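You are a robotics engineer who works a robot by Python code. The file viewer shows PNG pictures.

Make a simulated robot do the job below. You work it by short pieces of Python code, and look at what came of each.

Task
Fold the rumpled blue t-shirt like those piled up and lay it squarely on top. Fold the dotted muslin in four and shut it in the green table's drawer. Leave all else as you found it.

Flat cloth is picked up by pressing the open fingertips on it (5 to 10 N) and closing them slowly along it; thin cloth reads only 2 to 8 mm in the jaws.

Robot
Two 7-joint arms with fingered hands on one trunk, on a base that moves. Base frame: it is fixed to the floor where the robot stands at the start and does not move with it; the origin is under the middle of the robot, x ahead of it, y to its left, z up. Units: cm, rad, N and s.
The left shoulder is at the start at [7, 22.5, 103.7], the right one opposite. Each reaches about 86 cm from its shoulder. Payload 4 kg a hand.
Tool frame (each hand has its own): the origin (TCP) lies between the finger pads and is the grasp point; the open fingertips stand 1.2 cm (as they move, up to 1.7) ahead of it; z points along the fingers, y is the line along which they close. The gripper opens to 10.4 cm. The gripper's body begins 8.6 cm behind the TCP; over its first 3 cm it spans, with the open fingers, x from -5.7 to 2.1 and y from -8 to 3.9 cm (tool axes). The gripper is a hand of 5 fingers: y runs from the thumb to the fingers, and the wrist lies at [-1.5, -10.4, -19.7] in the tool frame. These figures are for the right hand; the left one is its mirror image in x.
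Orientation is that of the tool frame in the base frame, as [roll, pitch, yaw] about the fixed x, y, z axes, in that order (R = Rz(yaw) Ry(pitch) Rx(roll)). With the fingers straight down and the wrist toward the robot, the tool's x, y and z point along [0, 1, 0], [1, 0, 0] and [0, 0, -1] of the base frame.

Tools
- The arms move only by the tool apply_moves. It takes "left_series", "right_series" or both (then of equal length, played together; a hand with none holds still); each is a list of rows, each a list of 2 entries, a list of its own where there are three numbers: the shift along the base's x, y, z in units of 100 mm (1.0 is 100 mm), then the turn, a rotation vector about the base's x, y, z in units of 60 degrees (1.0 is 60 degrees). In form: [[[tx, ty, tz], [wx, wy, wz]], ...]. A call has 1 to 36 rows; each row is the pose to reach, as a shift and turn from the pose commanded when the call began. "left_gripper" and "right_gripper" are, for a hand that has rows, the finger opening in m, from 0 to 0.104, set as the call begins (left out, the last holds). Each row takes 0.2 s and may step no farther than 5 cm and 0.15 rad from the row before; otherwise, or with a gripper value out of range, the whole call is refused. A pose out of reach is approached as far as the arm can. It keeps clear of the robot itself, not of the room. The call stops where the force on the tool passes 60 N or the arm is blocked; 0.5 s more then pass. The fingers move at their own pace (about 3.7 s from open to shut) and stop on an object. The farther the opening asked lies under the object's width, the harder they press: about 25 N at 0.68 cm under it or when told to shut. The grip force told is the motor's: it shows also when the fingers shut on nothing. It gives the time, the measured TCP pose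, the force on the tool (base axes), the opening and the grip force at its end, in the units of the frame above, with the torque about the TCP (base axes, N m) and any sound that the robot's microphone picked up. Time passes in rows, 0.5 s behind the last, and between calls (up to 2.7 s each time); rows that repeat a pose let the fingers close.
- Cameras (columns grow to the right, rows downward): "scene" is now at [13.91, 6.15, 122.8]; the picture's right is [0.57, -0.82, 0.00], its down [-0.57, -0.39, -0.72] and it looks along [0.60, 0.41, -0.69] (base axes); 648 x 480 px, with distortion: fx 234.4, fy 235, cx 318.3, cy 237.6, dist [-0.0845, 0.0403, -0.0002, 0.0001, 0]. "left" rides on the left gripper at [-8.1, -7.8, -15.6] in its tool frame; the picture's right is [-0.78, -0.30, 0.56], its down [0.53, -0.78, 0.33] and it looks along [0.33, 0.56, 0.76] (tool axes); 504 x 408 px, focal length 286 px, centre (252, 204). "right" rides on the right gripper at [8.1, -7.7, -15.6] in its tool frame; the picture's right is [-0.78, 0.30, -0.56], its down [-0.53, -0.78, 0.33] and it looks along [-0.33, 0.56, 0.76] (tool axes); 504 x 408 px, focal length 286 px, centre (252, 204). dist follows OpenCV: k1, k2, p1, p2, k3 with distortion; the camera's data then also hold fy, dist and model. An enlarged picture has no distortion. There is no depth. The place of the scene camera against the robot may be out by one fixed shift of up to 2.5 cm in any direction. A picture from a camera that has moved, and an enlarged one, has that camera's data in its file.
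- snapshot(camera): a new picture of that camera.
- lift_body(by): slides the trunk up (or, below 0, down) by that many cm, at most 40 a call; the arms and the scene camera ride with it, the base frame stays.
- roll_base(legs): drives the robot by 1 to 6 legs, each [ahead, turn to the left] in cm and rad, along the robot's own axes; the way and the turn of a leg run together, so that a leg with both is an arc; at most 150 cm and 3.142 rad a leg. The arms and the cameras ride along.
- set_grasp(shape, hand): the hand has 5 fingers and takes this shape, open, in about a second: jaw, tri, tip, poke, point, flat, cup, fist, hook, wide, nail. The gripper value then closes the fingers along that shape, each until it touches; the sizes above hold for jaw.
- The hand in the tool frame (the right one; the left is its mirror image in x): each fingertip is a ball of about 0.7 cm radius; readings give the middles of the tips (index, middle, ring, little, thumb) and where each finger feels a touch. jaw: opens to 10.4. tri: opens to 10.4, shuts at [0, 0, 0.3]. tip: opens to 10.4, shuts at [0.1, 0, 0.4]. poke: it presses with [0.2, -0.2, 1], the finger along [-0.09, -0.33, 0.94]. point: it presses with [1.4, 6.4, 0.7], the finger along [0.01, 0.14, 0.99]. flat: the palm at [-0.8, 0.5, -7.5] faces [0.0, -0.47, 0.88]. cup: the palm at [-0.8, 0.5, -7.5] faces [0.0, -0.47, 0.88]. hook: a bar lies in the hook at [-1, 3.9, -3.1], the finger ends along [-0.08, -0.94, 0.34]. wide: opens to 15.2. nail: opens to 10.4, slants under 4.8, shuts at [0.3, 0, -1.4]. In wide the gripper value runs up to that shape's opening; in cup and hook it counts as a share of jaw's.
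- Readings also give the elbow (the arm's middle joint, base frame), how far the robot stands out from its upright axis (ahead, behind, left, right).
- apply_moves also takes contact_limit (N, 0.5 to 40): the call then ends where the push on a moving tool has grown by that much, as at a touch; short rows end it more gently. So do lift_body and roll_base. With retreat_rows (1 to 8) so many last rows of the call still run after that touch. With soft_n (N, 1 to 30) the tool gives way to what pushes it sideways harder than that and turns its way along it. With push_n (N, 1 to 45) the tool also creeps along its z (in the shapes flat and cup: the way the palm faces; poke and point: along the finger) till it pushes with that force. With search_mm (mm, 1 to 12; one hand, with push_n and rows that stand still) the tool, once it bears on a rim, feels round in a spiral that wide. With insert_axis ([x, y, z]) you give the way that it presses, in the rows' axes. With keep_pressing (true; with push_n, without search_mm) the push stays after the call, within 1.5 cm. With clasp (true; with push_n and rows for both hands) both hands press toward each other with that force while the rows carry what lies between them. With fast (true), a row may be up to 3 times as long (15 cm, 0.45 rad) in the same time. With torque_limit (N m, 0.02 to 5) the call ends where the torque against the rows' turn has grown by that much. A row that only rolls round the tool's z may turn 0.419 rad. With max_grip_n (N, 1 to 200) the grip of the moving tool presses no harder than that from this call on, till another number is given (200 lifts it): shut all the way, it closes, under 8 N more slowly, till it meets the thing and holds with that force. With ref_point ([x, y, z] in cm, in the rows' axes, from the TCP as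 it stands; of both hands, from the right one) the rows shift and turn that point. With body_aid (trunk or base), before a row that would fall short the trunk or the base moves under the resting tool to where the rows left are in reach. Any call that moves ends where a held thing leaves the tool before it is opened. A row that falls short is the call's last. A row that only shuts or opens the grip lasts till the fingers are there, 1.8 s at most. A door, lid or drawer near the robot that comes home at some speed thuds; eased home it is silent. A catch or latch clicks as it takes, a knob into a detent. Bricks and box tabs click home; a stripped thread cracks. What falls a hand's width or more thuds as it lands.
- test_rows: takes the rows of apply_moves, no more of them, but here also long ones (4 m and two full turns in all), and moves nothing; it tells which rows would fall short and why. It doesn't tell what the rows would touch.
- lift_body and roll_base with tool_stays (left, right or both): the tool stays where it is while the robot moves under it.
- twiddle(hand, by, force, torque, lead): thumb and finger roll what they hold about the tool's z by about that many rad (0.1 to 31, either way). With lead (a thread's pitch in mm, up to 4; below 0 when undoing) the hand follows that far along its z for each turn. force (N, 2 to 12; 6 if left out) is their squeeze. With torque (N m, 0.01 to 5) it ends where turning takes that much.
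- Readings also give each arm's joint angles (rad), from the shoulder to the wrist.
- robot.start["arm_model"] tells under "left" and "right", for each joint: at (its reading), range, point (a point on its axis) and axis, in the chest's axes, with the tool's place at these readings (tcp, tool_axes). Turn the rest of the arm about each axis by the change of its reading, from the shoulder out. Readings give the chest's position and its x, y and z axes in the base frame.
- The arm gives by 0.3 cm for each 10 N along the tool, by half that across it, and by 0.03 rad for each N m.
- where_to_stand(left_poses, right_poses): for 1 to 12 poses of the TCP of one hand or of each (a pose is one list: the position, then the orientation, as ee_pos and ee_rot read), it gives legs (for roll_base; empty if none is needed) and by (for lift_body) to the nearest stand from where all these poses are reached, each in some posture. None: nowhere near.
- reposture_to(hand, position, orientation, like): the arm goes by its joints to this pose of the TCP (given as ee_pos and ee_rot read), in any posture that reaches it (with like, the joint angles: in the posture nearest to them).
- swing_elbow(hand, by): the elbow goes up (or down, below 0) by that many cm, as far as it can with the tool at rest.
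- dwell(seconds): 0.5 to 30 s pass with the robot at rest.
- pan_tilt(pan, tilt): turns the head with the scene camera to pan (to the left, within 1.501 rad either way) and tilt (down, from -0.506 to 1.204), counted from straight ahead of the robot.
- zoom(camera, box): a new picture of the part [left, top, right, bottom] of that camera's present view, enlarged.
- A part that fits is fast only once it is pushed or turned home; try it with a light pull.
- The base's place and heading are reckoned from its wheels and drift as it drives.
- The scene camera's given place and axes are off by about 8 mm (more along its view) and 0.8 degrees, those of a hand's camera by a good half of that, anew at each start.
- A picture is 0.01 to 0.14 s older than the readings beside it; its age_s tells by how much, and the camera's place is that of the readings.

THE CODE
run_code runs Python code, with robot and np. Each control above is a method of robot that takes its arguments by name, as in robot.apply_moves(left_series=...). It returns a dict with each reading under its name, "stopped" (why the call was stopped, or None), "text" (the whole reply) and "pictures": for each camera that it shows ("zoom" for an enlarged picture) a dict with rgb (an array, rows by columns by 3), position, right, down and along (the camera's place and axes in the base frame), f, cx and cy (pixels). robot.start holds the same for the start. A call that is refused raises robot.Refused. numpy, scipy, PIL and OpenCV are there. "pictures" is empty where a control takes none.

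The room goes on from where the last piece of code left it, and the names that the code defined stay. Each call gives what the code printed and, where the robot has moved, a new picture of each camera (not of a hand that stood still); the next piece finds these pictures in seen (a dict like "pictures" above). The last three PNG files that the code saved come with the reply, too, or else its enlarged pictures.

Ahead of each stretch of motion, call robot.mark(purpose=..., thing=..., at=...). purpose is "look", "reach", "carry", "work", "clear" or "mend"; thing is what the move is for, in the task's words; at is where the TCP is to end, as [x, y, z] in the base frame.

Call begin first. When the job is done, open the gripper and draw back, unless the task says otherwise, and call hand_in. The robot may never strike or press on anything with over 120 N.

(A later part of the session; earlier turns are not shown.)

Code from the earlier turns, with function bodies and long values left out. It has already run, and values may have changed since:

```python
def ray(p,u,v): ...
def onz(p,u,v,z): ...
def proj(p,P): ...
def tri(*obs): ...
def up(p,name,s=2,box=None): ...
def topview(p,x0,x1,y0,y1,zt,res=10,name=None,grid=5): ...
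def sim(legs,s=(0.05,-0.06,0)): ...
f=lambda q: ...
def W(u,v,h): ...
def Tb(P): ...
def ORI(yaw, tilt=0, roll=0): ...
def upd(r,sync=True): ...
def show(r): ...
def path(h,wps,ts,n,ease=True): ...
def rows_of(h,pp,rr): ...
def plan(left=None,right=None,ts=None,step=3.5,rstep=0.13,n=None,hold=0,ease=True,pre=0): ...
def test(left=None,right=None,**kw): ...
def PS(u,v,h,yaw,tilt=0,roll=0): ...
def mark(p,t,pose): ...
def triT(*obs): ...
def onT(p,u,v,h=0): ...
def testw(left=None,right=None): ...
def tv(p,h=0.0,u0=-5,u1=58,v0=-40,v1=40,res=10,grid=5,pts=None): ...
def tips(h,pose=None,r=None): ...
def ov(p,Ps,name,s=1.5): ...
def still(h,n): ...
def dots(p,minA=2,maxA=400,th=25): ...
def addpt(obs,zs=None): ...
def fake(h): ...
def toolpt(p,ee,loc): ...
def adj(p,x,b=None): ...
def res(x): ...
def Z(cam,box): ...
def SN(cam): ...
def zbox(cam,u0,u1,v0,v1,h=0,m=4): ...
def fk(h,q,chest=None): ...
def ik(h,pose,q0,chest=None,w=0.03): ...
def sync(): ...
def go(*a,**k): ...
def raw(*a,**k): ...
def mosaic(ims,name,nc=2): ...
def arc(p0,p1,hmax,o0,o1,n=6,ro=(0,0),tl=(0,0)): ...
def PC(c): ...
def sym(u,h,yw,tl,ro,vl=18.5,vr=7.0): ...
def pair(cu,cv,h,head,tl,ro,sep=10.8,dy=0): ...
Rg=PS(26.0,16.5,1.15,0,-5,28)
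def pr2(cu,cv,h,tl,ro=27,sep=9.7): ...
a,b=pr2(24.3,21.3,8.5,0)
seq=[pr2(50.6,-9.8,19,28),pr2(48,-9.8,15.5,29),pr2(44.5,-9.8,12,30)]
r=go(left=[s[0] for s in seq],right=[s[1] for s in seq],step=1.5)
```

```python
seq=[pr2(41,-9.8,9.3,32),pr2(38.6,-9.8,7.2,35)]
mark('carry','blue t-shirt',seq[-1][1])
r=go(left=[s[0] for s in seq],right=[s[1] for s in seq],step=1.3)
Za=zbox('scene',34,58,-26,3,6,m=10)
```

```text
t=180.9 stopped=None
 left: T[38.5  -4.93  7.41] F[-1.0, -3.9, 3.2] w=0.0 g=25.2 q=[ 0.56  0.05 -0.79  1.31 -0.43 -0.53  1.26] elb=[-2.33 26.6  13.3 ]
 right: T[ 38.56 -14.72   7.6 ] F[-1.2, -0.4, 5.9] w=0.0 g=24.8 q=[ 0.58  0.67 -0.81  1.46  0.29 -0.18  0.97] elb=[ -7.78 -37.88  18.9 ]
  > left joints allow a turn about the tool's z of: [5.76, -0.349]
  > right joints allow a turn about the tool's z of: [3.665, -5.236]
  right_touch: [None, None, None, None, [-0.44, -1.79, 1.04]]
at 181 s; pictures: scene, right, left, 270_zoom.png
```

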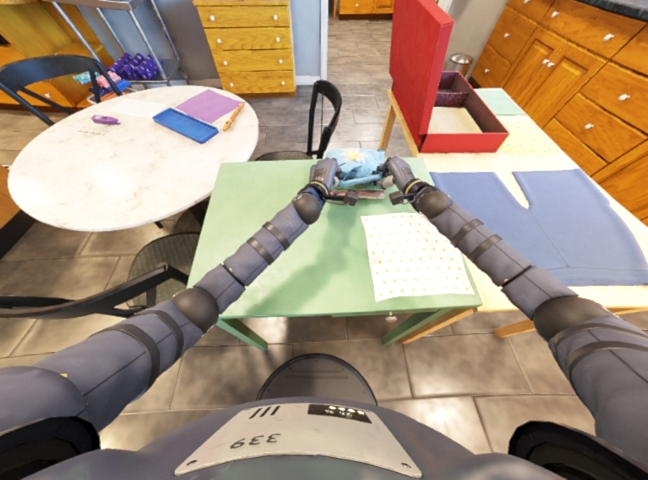

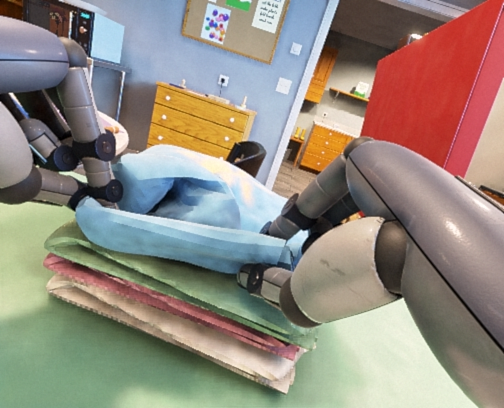

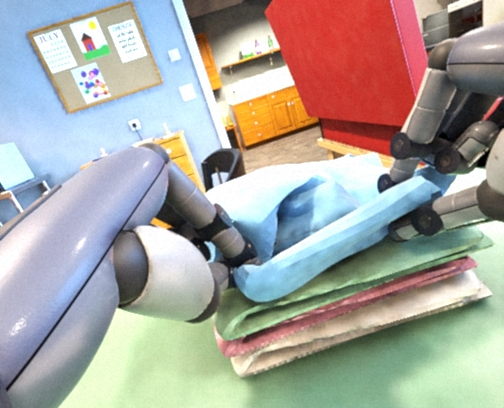

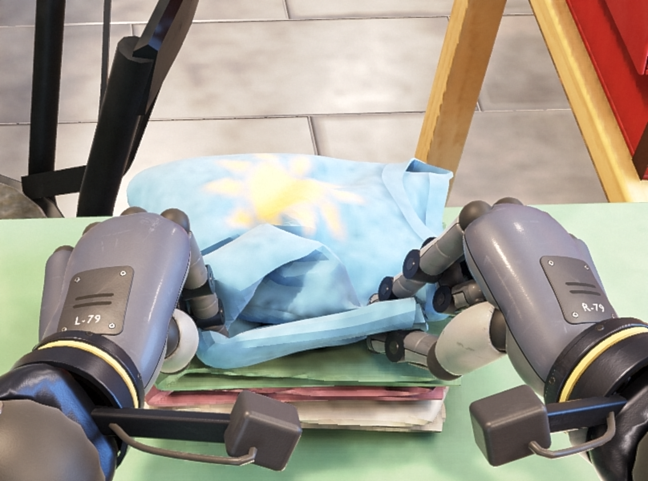

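```python
seq=[pr2(38.0,-9.8,8.3,35),pr2(35,-9.8,8.7,35),pr2(30.5,-9.8,9.5,33,27,12),pr2(24,-9.8,13,22,25,22)]
mark('clear','blue t-shirt',seq[-1][1])
r=go(left=[s[0] for s in seq],right=[s[1] for s in seq],lg=3.2,rg=3.2,ts=[4,7,10,14],n=14,ease=False)
Za=zbox('scene',34,58,-26,3,6,m=8)
```

```text
t=184.6 stopped=None
 left: T[24.07  1.22 12.76] F[-1.4, 0.4, 0.4] w=3.3 g=0.0 q=[ 0.41  0.3  -0.81  2.05 -0.07 -1.15  1.09] elb=[-6.78 35.02 11.8 ]
 right: T[ 24.   -20.85  12.83] F[0.7, -0.8, 0.6] w=3.21 g=0.2 q=[ 0.4   1.19 -0.73  2.05  0.55 -0.47  1.11] elb=[-17.25 -48.23  28.7 ]
  > left joints allow a turn about the tool's z of: [1.222, -0.873]
  > right joints allow a turn about the tool's z of: [2.443, -0.175]
at 185 s; pictures: scene, right, left, 275_zoom.png
```

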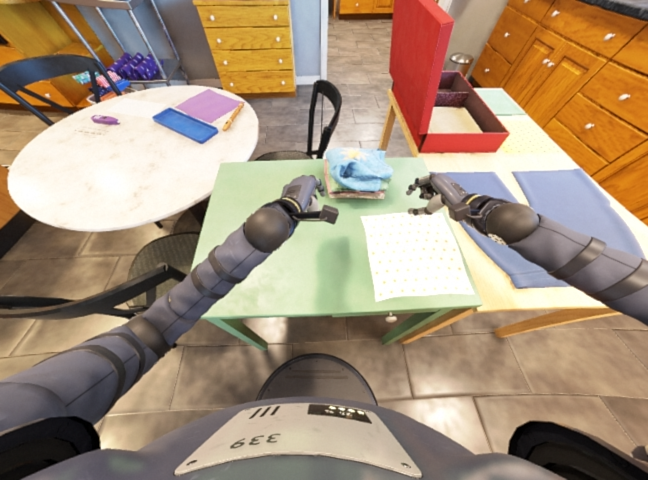

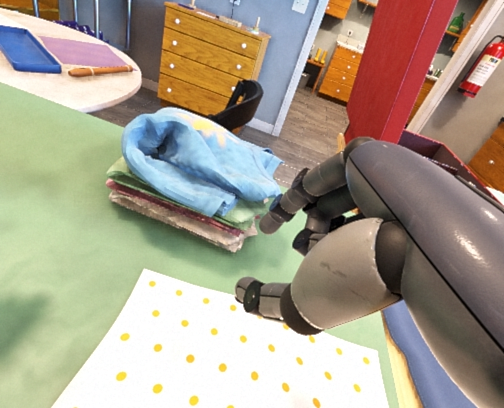

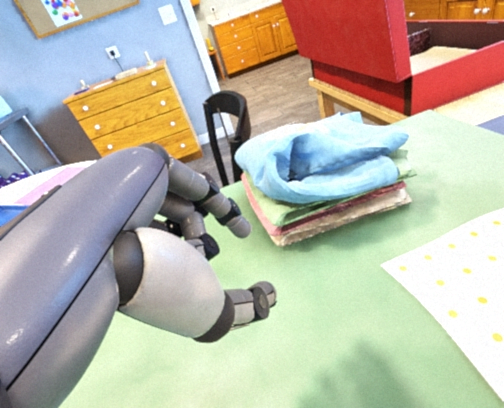

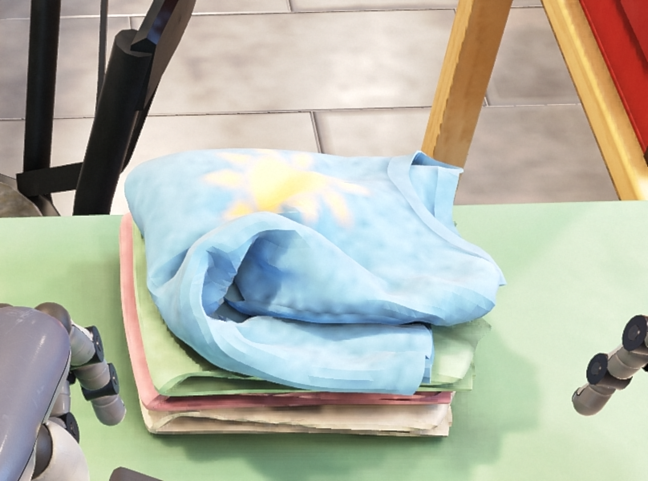

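```python
Zb=Z('right',[95,90,295,255]); Zc=Z('left',[225,95,425,255])
tv(Za,8,30,62,-27,3,22).save('a.png')
```

```text
at 185 s; pictures: a.png
```

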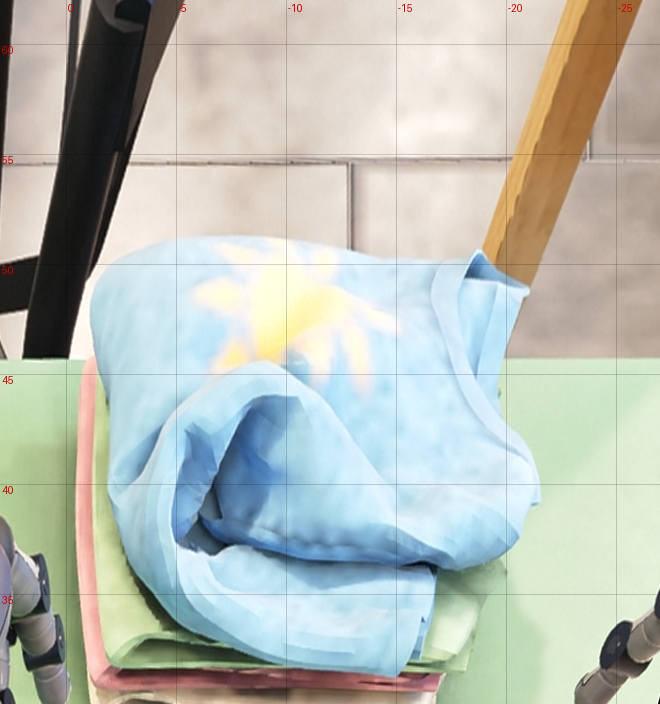

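```python
up(Zb,'a.png',1.6); up(Zc,'b.png',1.6)
```

```text
at 185 s; pictures: a.png, b.png
```

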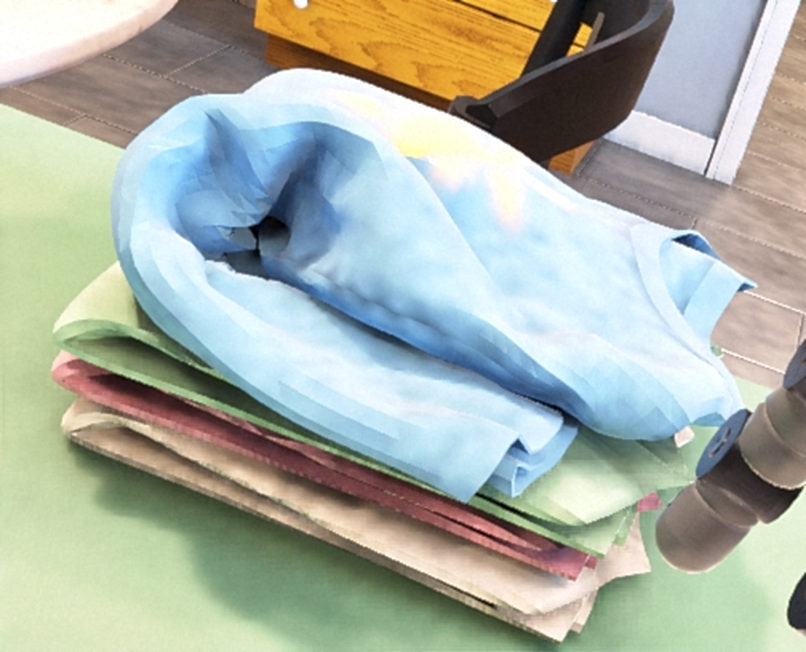

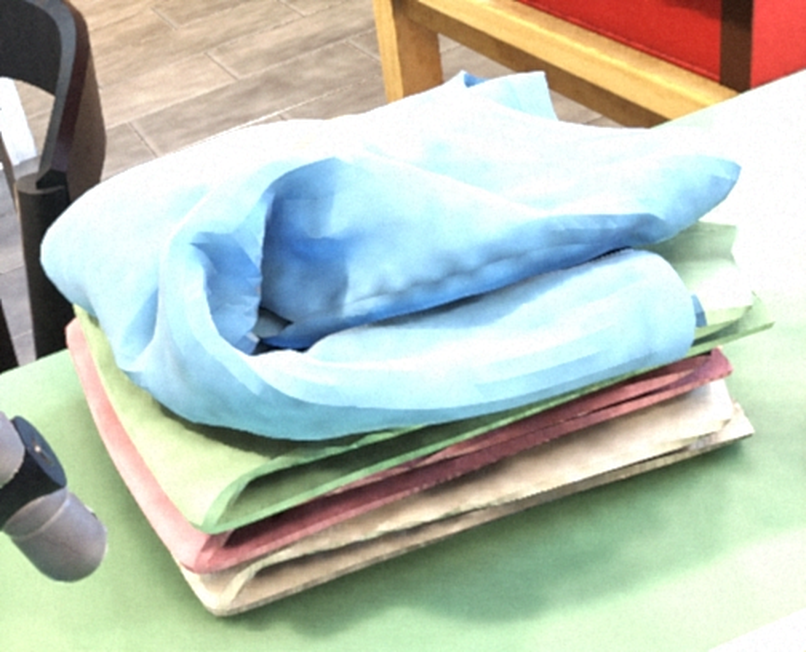

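```python
k=1/1.6
print('near neck',triT((Zb,745*k,422*k),(Zc,741*k,167*k),(Za,506,283)))
print('far neck tip',triT((Zb,757*k,286*k),(Zc,545*k,72*k),(Za,463,171)))
print('far neck base',triT((Zb,690*k,230*k),(Zc,464*k,73*k),(Za,419,151)))
print('hem R corner',triT((Zb,470*k,500*k),(Za,414,393)))
print('green corner',triT((Zb,610*k,553*k),(Zc,774*k,325*k),(Za,472,389)))
print('green neck',triT((Zb,690*k,470*k),(Zc,737*k,228*k),(Za,490,322)))
print('fold corner',triT((Zb,640*k,440*k),(Zc,690*k,226*k),(Za,465,322)))
```

```text
near neck (array([ 40.74, -22.17,   6.64]), [0.32, 0.3, 0.12])
far neck tip (array([ 50.22, -21.34,   7.08]), [0.05, 0.34, 0.35])
far neck base (array([ 50.41, -18.28,   8.24]), [0.09, 0.35, 0.44])
hem R corner (array([ 32.4 , -15.58,   6.96]), [0.09, 0.09])
green corner (array([ 35.23, -19.58,   4.37]), [0.21, 0.22, 0.38])
green neck (array([ 39.07, -21.08,   5.44]), [0.22, 0.22, 0.3])
fold corner (array([ 38.41, -19.25,   6.35]), [0.18, 0.31, 0.44])
at 185 s; pictures: none, as the robot has not moved
```

```python
Rg=PS(40.3,-19.9,7.15,50,20,0)
mark('mend','blue t-shirt',Rg)
r=go(right=[PS(33,-23,12.5,30,21,12),PS(39.3,-21,10.5,48,20,1),Rg],left=[PS(22,8,15,-15,22,-20),PS(20,16,18,-30,24,-14),PS(19,21,20,-40,25,-10)],rg=3.5,step=2.2)
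print([Tb(x) for x in tips('right')[[0,4]]])
Zb=Z('right',[150,150,350,350])
```

```text
t=188.1 stopped=None
 left: T[19.03 21.   20.04] F[-1.4, -0.5, 0.3] w=3.3 g=0.0 q=[ 0.57  1.3  -0.73  2.23  1.3  -0.49  0.18] elb=[-13.13  58.27  32.8 ]
 right: T[ 40.27 -19.91   7.11] F[-0.1, -1.3, 2.0] w=3.42 g=0.1 q=[ 0.99  0.64 -1.    0.95  1.95 -0.79 -1.11] elb=[  0.11 -37.09  26.4 ]
  > left joints allow a turn about the tool's z of: [0.0, 0.0]
  > right joints allow a turn about the tool's z of: [0.349, -0.524]
  right_touch: [None, None, None, None, [0.05, -2.08, 0.91]]
[array([ 41.8 , -18.01,   7.55]), array([ 38.91, -21.57,   5.98])]
at 188 s; pictures: scene, right, left, 281_zoom.png
```

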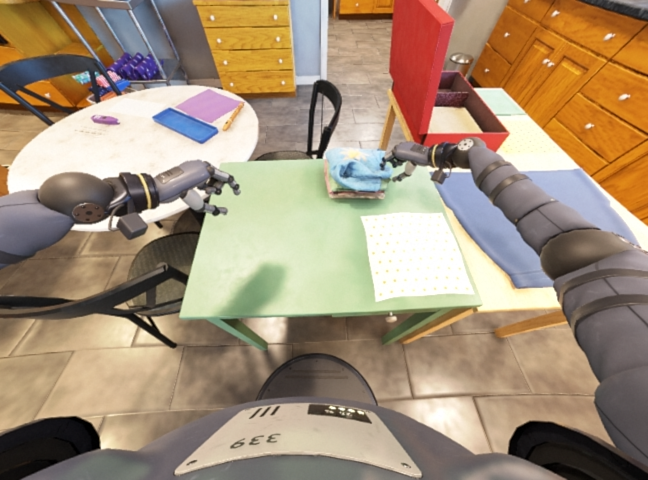

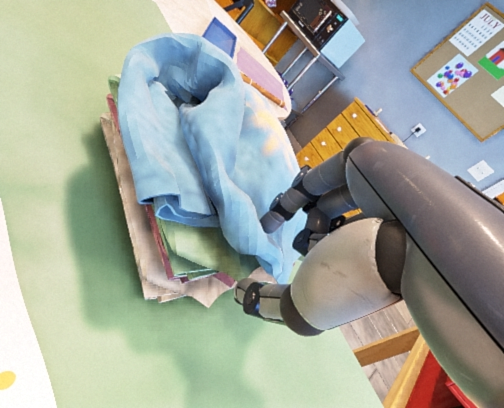

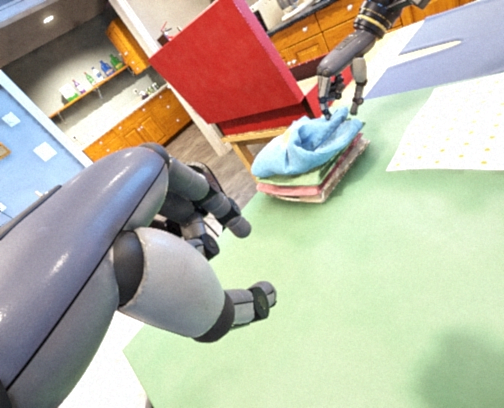

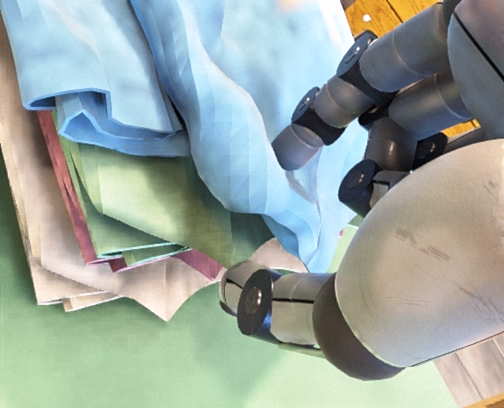

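```python
mark('mend','blue t-shirt',Rg)
r=go(right=[PS(40.7,-19.4,7.2,50,20,0)],rg=0,n=2,hold=7,ease=False)
print(r['right_fingertips'])
if r['right_grasp_force']>10:
    Rw=[PS(39,-17.5,14,50,20),PS(34,-10,30,52,25),PS(27,4,46,55,35)]
    mark('mend','blue t-shirt',Rw[-1])
    r=go(right=Rw,left=[PS(19,23,23,-45,30,-8),PS(19,25,28,-52,38,-5),PS(19,26,33,-60,45,0)],step=3.2)
```

```text
t=190.3 stopped=None
 left: T[19.01 20.98 20.03] F[-1.5, -0.5, 0.2] w=3.3 g=0.1 q=[ 0.57  1.3  -0.73  2.23  1.3  -0.49  0.18] elb=[-13.14  58.17  32.8 ]
 right: T[ 40.75 -19.43   7.28] F[-0.6, -2.3, 0.9] w=0.32 g=11.4 q=[ 1.01  0.62 -1.02  0.93  1.94 -0.8  -1.1 ] elb=[  0.7  -36.57  26.6 ]
  > right joints allow a turn about the tool's z of: [0.349, -0.524]
  right_touch: [None, None, None, None, [0.12, -1.63, 0.81]]
[[0.35, -0.39, 0.09], [-0.78, -0.29, -4.98], [-2.48, -0.67, -5.84], [-3.65, -0.83, -6.36], [-0.03, -1.85, 0.21]]
t=195.1 stopped=None
 left: T[19.07 26.03 32.99] F[-2.3, -1.2, -0.8] w=3.3 g=0.1 q=[ 0.34  1.57 -0.36  2.09  2.86 -0.5  -1.36] elb=[-17.74  59.94  40.4 ]
 right: T[26.99  4.02 45.94] F[0.1, -1.2, -0.6] w=0.0 g=25.0 q=[ 1.59  0.65 -1.1   1.8   1.46 -0.8   0.23] elb=[  3.79 -37.52  41.9 ]
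  > left joints allow a turn about the tool's z of: [2.967, 0.0]
  > right joints allow a turn about the tool's z of: [3.316, -2.967]
at 195 s; pictures: scene, right, left
```

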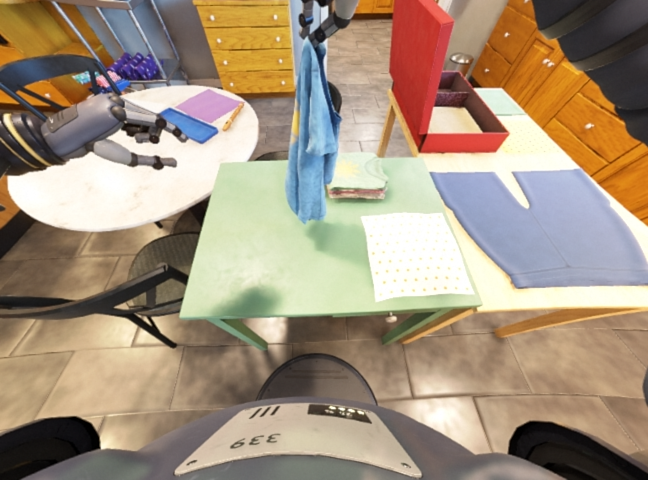

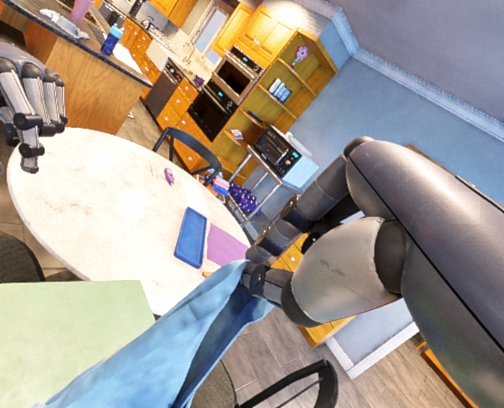

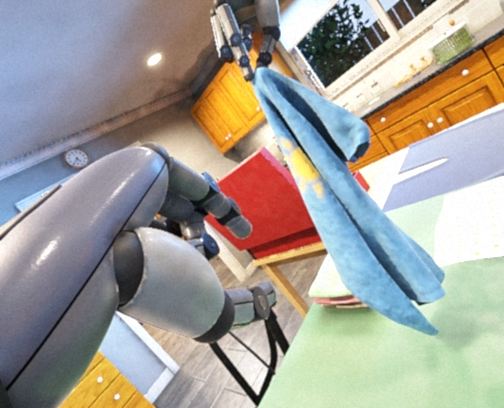

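```python
Rw=[PS(21,2,46,100,22),PS(17,1,46,145,5)]
Lw=[PS(19,27,32,-57,35,-3),PS(19,27,32,-55,25,-5)]
mark('mend','blue t-shirt',Rw[-1])
r=go(right=Rw,left=Lw,step=2.0,rstep=0.11)
```

```text
t=199.6 stopped=None
 left: T[19.04 27.05 32.04] F[-1.8, -1.1, -0.1] w=3.3 g=0.2 q=[ 0.7   1.38 -0.45  2.05  2.04 -0.88 -0.44] elb=[-13.72  59.06  36.3 ]
 right: T[17.06  1.01 46.  ] F[1.3, 1.8, 0.9] w=0.0 g=25.3 q=[ 1.82  0.2  -1.16  1.04  2.39 -2.01 -1.28] elb=[  8.5  -23.75  49.4 ]
  > left joints allow a turn about the tool's z of: [2.967, -2.967]
  > right joints allow a turn about the tool's z of: [4.189, -0.175]
at 200 s; pictures: scene, right, left
```

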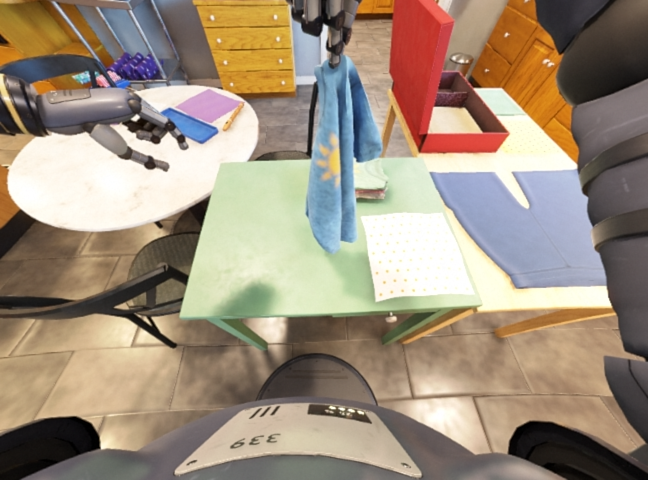

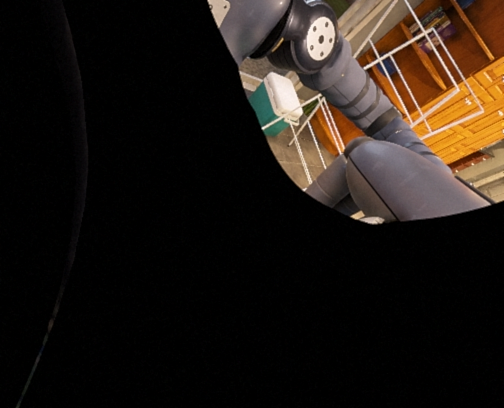

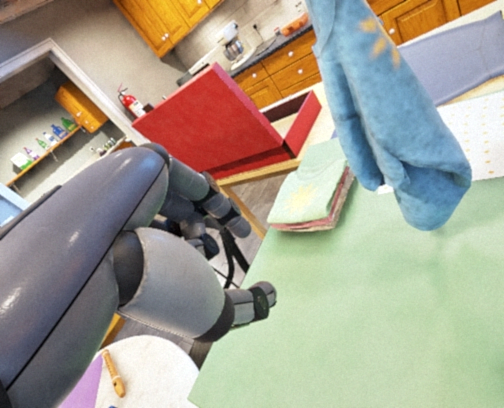

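```python
Za=Z('scene',[250,40,440,265]); Zc=Z('left',[270,0,504,240])
```

```text
at 201 s; pictures: 291_zoom.png, 292_zoom.png
```

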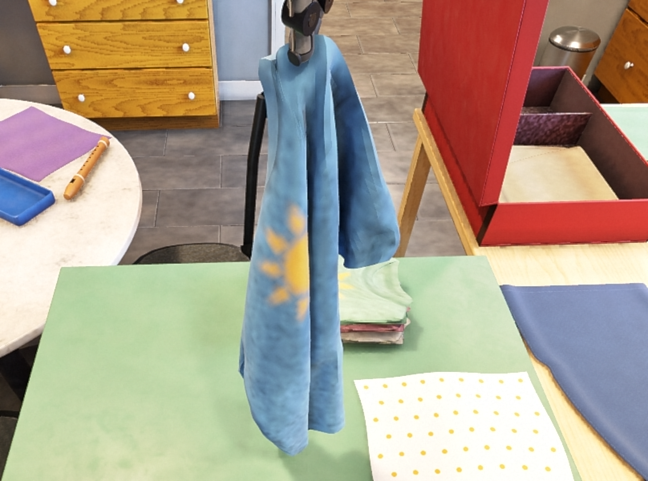

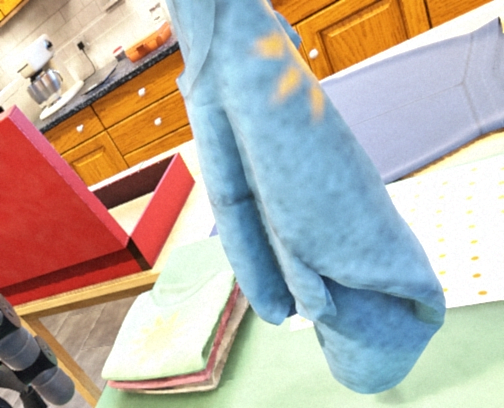

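```python
print('cam',Tb(Zc['position']))
print('sun',triT((Zc,292,80),(Za,272,268)),'bottom',triT((Zc,365,393),(Za,293,454)),triT((Zc,335,345),(Za,239,372)))
for h in(26,28,30,32): print(h,onT(Zc,220,207,h))
for h in(33,35,37): print('neck',h,onT(Zc,177,80,h))
for h in(17,19,21): print('tip',h,onT(Zc,275,323,h))
testw(left=[PS(22,16,29,-35,0,-65),PS(21,5,28,-35,0,-65),PS(20,22,44,-10,0,-40)])
```

```text
cam [ 5.61 34.36 42.97]
sun (array([15.11,  2.  , 32.39]), [0.01, 0.01]) bottom (array([19.44, -1.8 , -2.92]), [1.25, 1.25]) (array([18.48,  5.59, 14.11]), [0.92, 0.92])
26 [22.76  2.1  26.  ]
28 [20.74  5.9  28.  ]
30 [18.72  9.7  30.  ]
32 [16.7  13.51 32.  ]
neck 33 [27.   -9.69 33.  ]
neck 35 [22.71 -0.85 35.  ]
neck 37 [18.42  7.98 37.  ]
tip 17 [21.11  6.15 17.  ]
tip 19 [19.91  8.32 19.  ]
tip 21 [18.72 10.49 21.  ]
every row is in reach
at 201 s; pictures: scene
```

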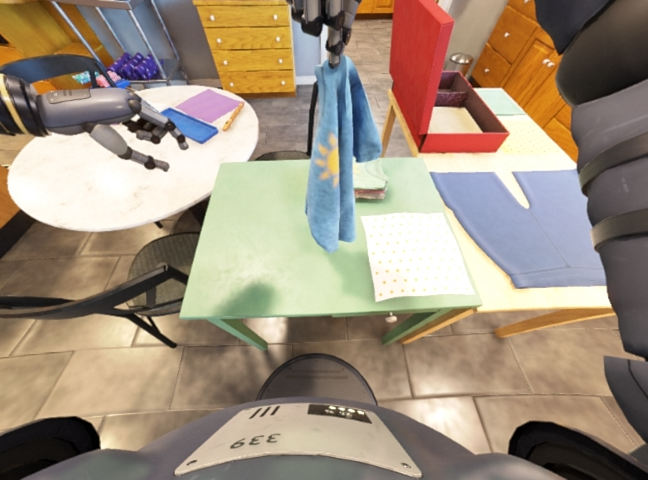

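```python
Zc1=Zc
Lp=PS(26,12.5,30,-35,0,-70)
mark('mend','blue t-shirt',Lp)
r=go(left=[PS(24,21,31.5,-45,12,-40),Lp],lg=5,step=2.5,rstep=0.13)
Zc=Z('left',[180,90,504,400])
```

```text
t=203.4 stopped=None
 left: T[26.01 12.42 29.91] F[0.8, -0.4, 2.0] w=4.85 g=0.0 q=[ 0.95  0.73 -0.74  1.47  2.15 -1.14  0.28] elb=[ 1.44 47.18 27.1 ]
 right: T[17.01  1.03 45.98] F[0.5, -0.6, -0.1] w=0.0 g=25.1 q=[ 1.82  0.2  -1.16  1.04  2.39 -2.01 -1.28] elb=[  8.5  -23.75  49.4 ]
  > left joints allow a turn about the tool's z of: [1.571, -2.094]
at 203 s; pictures: scene, left, 297_zoom.png
```

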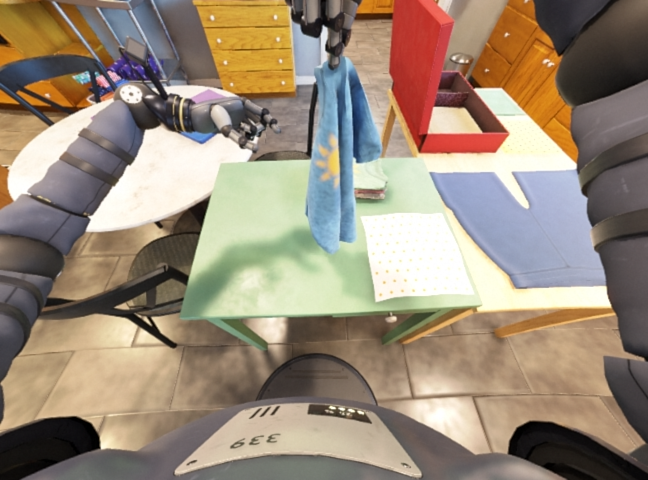

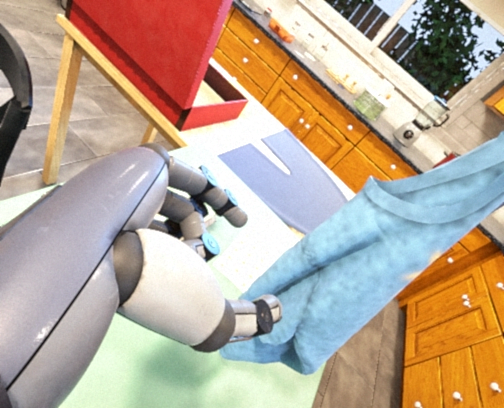

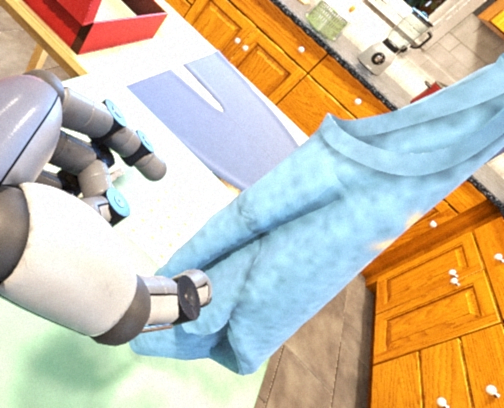

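```python
print('neck tip',triT((Zc1,177,80),(Zc,329,114)))
print('seam edge',triT((Zc1,219,206),(Zc,237,199)))
print('seam crease',triT((Zc1,252,197),(Zc,258,234)))
print('collar front',triT((Zc1,205,72),(Zc,355,163)))
Zc2=Z('left',[290,190,400,290])
```

```text
neck tip (array([23.16, -1.76, 34.76]), [0.03, 0.03])
seam edge (array([23.19,  1.23, 25.82]), [0.15, 0.15])
seam crease (array([20.26,  2.15, 25.86]), [0.1, 0.1])
collar front (array([19.98,  1.03, 34.7 ]), [0.29, 0.29])
at 203 s; pictures: 299_zoom.png
```

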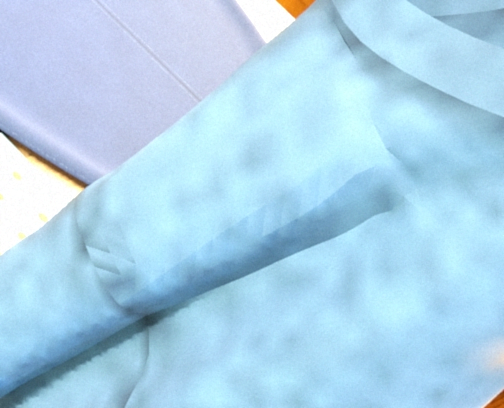

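```python
Lg=PS(21.9,0.9,26.3,-50,0,-70)
mark('mend','blue t-shirt',Lg)
r=go(left=[PS(26.3,5.5,28,-48,0,-70),Lg],step=2.0)
Zc=Z('left',[170,140,400,350])
```

```text
t=205.6 stopped=None
 left: T[21.88  0.93 26.37] F[1.7, -1.3, 1.9] w=4.85 g=0.0 q=[ 0.98  0.46 -0.86  1.39  2.1  -1.18  0.2 ] elb=[ 5.35 39.24 24.9 ]
 right: T[16.98  1.03 46.  ] F[0.8, 0.8, -0.3] w=0.0 g=24.7 q=[ 1.82  0.2  -1.16  1.04  2.39 -2.01 -1.28] elb=[  8.5  -23.75  49.4 ]
  > left joints allow a turn about the tool's z of: [1.396, -2.094]
at 206 s; pictures: scene, left, 302_zoom.png
```

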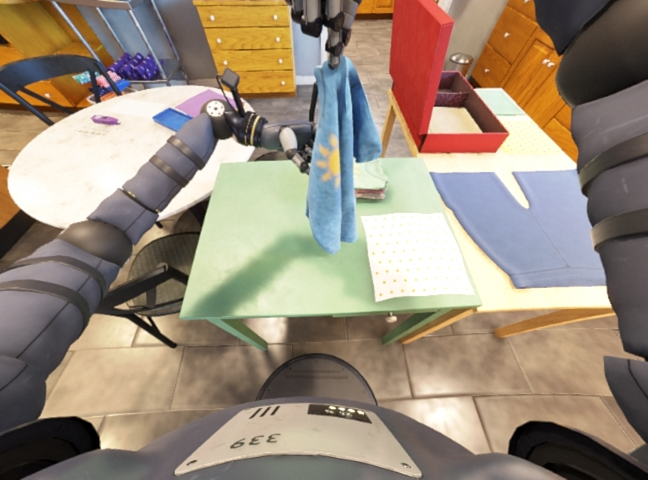

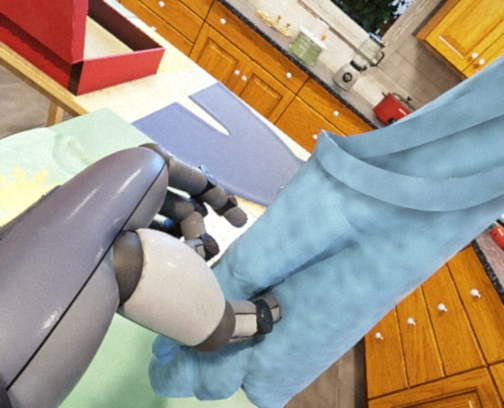

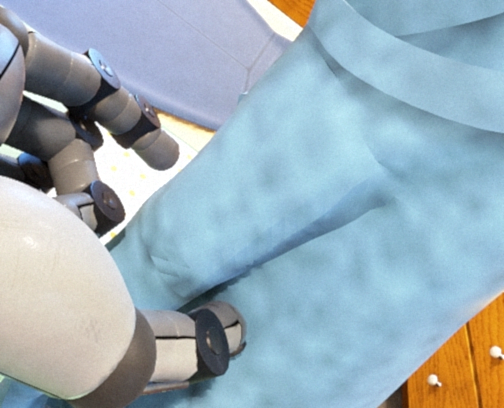

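```python
r=raw(['left'],3,lg=0)
if r['left_grasp_force']>10:
    Lw=[PS(24,12,31,-40,0,-60),PS(26,22,37,-25,0,-50),PS(28,26,39,-15,0,-45)]
    Rw=[PS(19,2,44,135,5),PS(24,5,42,122,8),PS(28,7,41,112,10)]
    mark('mend','blue t-shirt',Lw[-1])
    r=go(left=Lw,right=Rw,step=2.5)
    Za=Z('scene',[150,40,420,265])
```

```text
t=209.8 stopped=None
 left: T[21.9   0.95 26.35] F[2.1, -1.6, 1.7] w=0.0 g=24.9 q=[ 0.98  0.45 -0.86  1.38  2.11 -1.2   0.19] elb=[ 5.43 39.13 24.9 ]
 right: T[17.    1.03 45.99] F[0.8, 0.9, -0.3] w=0.0 g=25.0 q=[ 1.82  0.2  -1.16  1.04  2.39 -2.01 -1.28] elb=[  8.5  -23.75  49.4 ]
  > left joints allow a turn about the tool's z of: [1.396, -2.094]
t=213.3 stopped=None
 left: T[27.99 26.   39.02] F[-0.2, -1.7, -0.2] w=0.0 g=24.9 q=[ 1.25  1.05 -0.75  1.62  1.85 -1.24  0.57] elb=[-2.8  54.25 36.3 ]
 right: T[28.    7.01 41.  ] F[-0.1, -0.6, -0.3] w=0.0 g=24.8 q=[ 1.76  0.08 -1.23  0.72  2.22 -1.67 -1.16] elb=[  9.47 -19.85  47.5 ]
  > left joints allow a turn about the tool's z of: [1.745, -2.269]
  > right joints allow a turn about the tool's z of: [3.316, -0.175]
at 213 s; pictures: scene, right, left, 307_zoom.png
```

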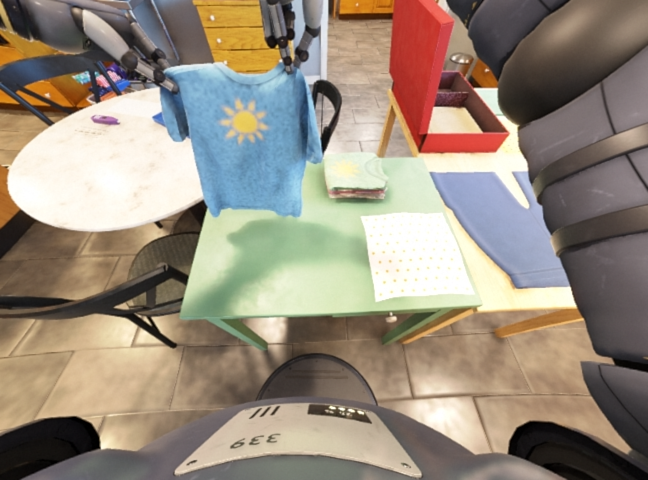

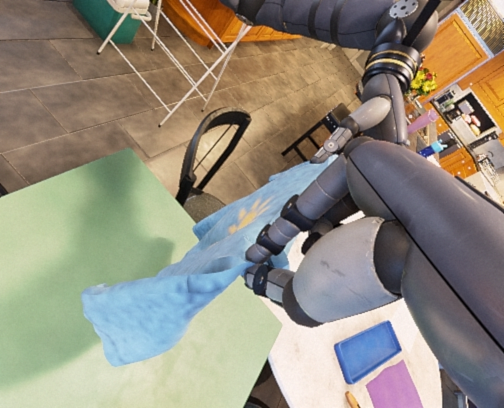

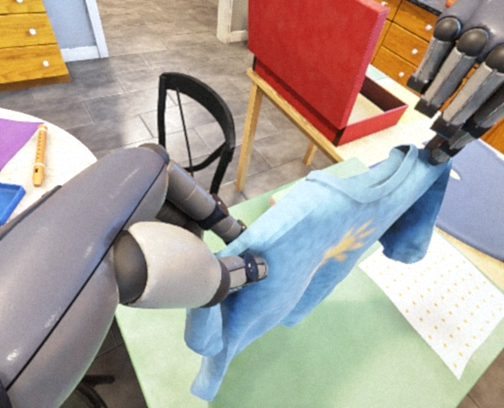

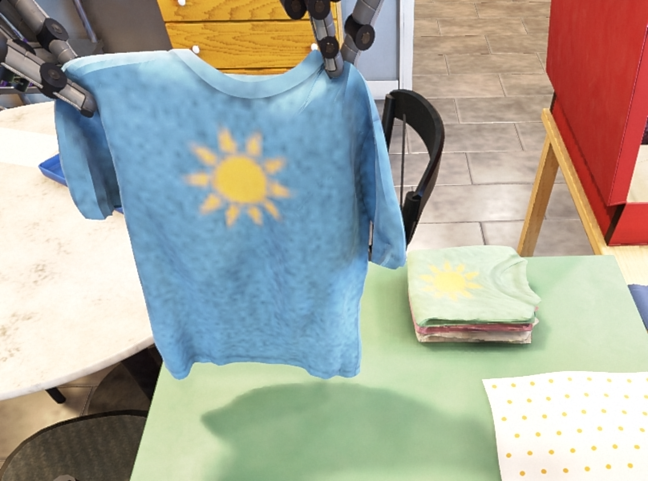

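```python
print(triT((Za,180,378),(SN('left'),208,400)), triT((Za,355,375),(SN('left'),288,326)))
Lw=[PS(42,26.5,36.5,-12,5,-42),PS(39,26.5,31.5,-12,5,-42),PS(27,26.5,20.5,-12,8,-38),PS(13.5,26.5,8,-14,14,-34),PS(4.2,26.5,2.3,-16,20,-32)]
Rw=[PS(42,7.3,38.5,108,8,-36),PS(39,7.3,33.5,110,6,-32),PS(26.3,7.3,22,116,0,-18),PS(12,7.3,8.7,122,-6,-5),PS(2.2,7.3,2.4,126,-12,0)]
testw(left=Lw,right=Rw)
mark('mend','blue t-shirt',Lw[0])
r=go(left=Lw[:1],right=Rw[:1],step=2.2)
Za=Z('scene',[150,40,420,265])
```

```text
(array([24.  , 29.8 ,  8.05]), [0.32, 0.32]) (array([27.97,  9.54,  0.37]), [2.33, 2.33])
every row is in reach
t=218.8 stopped=None
 left: T[41.96 26.44 36.45] F[0.0, -0.6, -0.3] w=0.0 g=25.1 q=[ 1.36  0.71 -0.79  1.04  1.7  -1.22  0.24] elb=[ 5.38 46.51 36.7 ]
 right: T[42.05  7.27 38.56] F[-0.1, -1.0, 1.9] w=0.0 g=25.4 q=[ 1.66  0.13 -1.2   0.73  2.   -1.16 -1.55] elb=[  9.83 -21.52  44.4 ]
  > left joints allow a turn about the tool's z of: [0.698, -1.571]
  > right joints allow a turn about the tool's z of: [0.698, -0.175]
at 219 s; pictures: scene, right, left, 312_zoom.png
```

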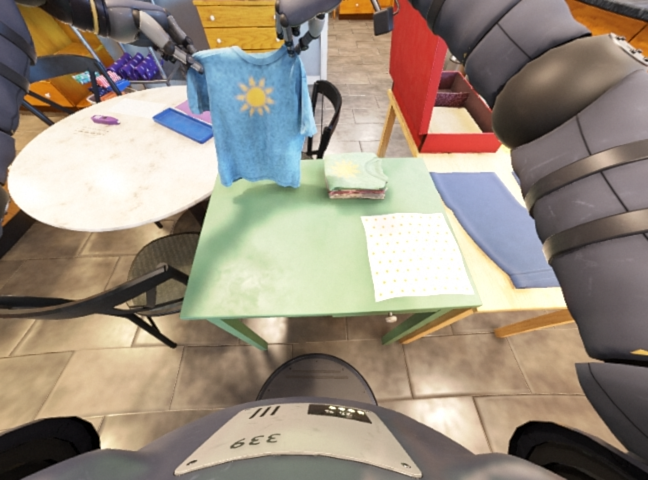

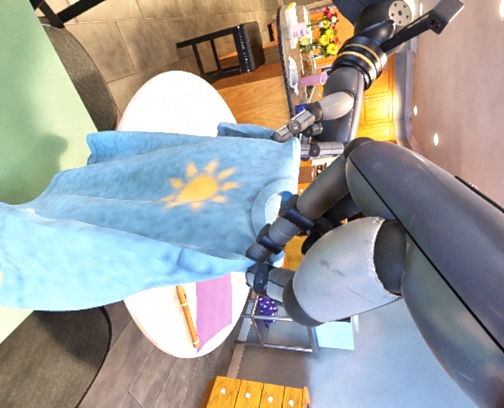

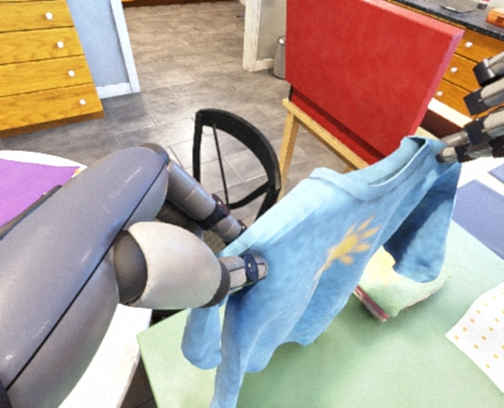

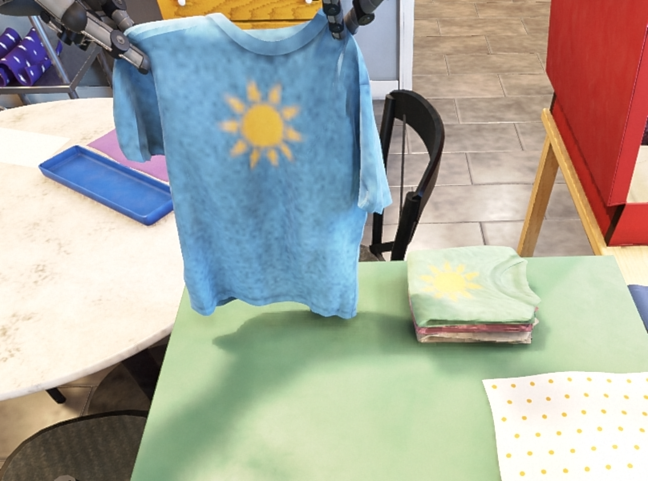

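```python
mark('mend','blue t-shirt',Lw[-1])
r=go(left=Lw[1:],right=Rw[1:],step=2.7)
Za=zbox('scene',-8,42,-10,39)
tv(Za,0.8,-8,42,-12,40,15).save('a.png')
```

```text
t=225.0 stopped=None
 left: T[ 4.17 26.53  2.34] F[-0.8, -1.4, 0.5] w=0.0 g=25.1 q=[-0.83  1.25 -0.11  2.16  0.74  0.13  0.58] elb=[-26.32  58.55  31.9 ]
 right: T[2.17 7.29 2.37] F[0.8, 1.0, 1.1] w=0.0 g=25.3 q=[ 1.32  0.29 -1.87  1.92  1.48 -0.95 -0.65] elb=[  7.96 -26.81  32.2 ]
  > left joints allow a turn about the tool's z of: [4.887, -1.92]
  > right joints allow a turn about the tool's z of: [2.094, -2.269]
at 225 s; pictures: scene, right, left, a.png
```

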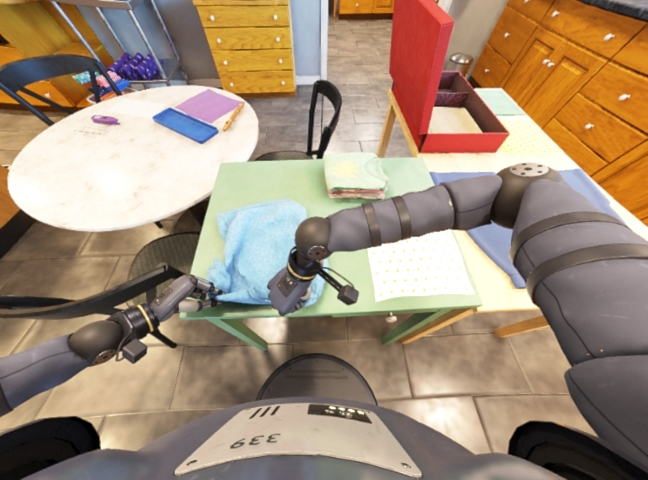

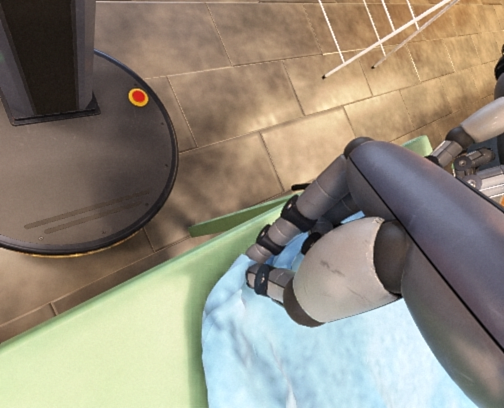

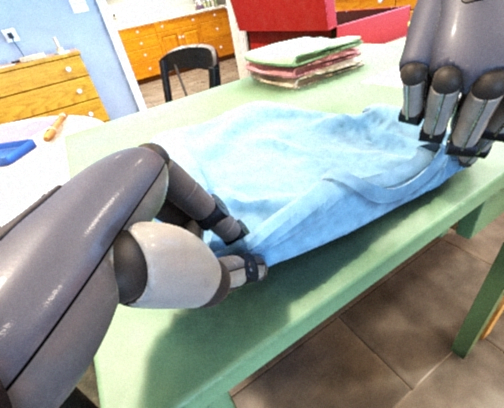

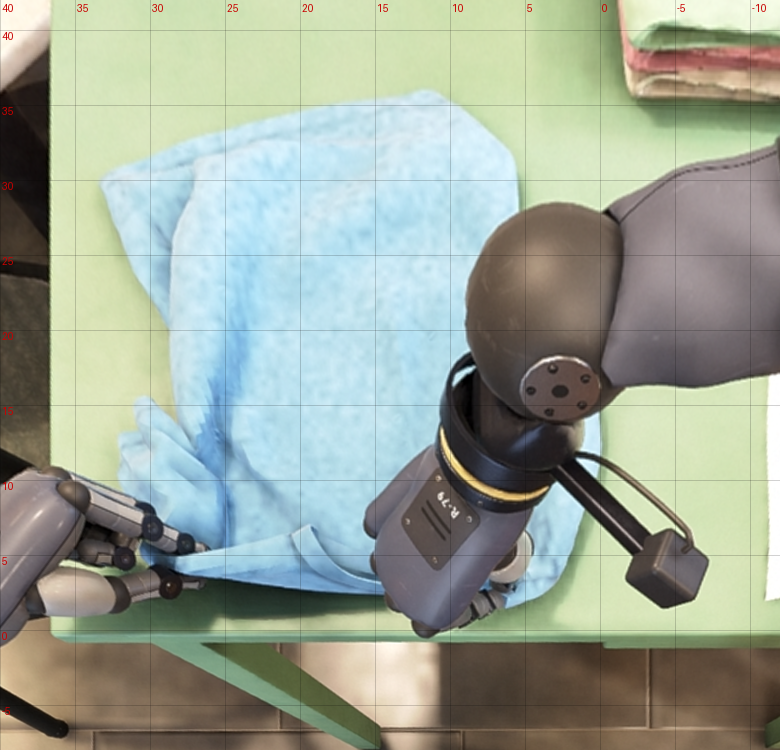

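```python
Rh=PS(5,-3,9,35,0,10)
mark('mend','blue t-shirt',Rh)
r=go(right=[PS(1.9,7.4,3.0,126,-12),PS(1.5,6.5,7.5,118,-8),PS(3,1,10,75,-2,5),Rh],rg=3.4,ts=[4,7,13,19],n=19,ease=False)
Za=zbox('scene',-8,42,-10,39)
tv(Za,0.8,-8,42,-12,40,15).save('a.png')
```

```text
t=229.6 stopped=None
 left: T[ 4.2  26.55  2.36] F[-0.8, -0.3, 0.7] w=0.0 g=25.7 q=[-0.83  1.25 -0.11  2.16  0.74  0.13  0.58] elb=[-26.23  58.53  32.  ]
 right: T[ 5.   -2.97  9.04] F[-0.4, 0.1, -0.2] w=3.76 g=0.1 q=[ 1.07  0.92 -1.59  2.44  0.61 -1.02  1.07] elb=[ -4.88 -43.75  30.4 ]
  > right joints allow a turn about the tool's z of: [1.745, -4.014]
at 230 s; pictures: scene, right, a.png
```

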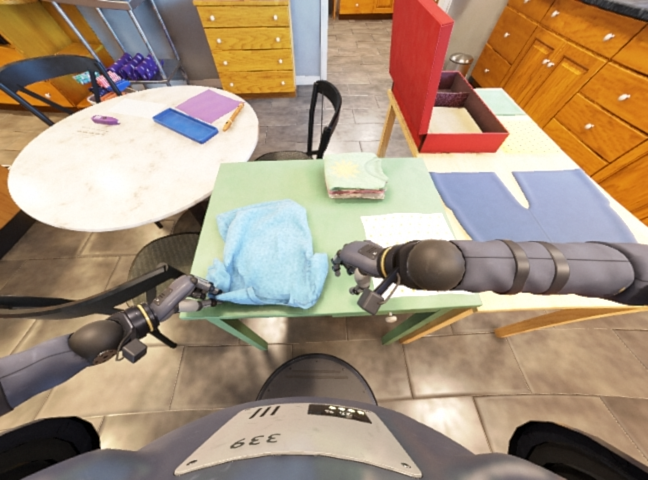

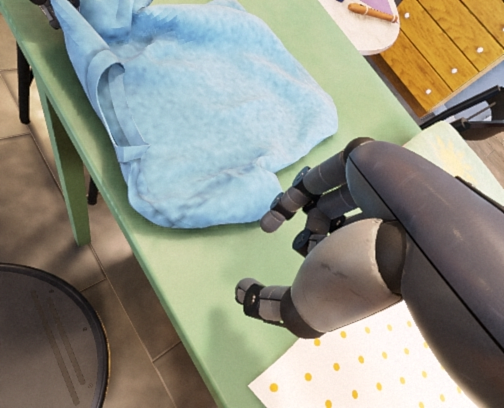

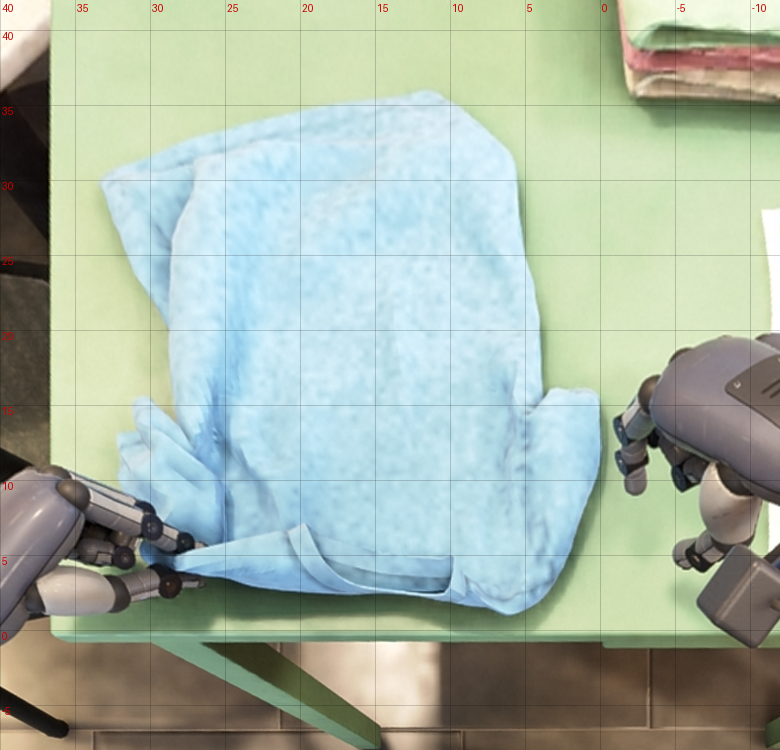

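```python
Zb=Z('right',[100,110,300,260]); Zs=zbox('scene',-1,19,-3,14,1)
```

```text
at 230 s; pictures: 324_zoom.png, 326_zoom.png
```

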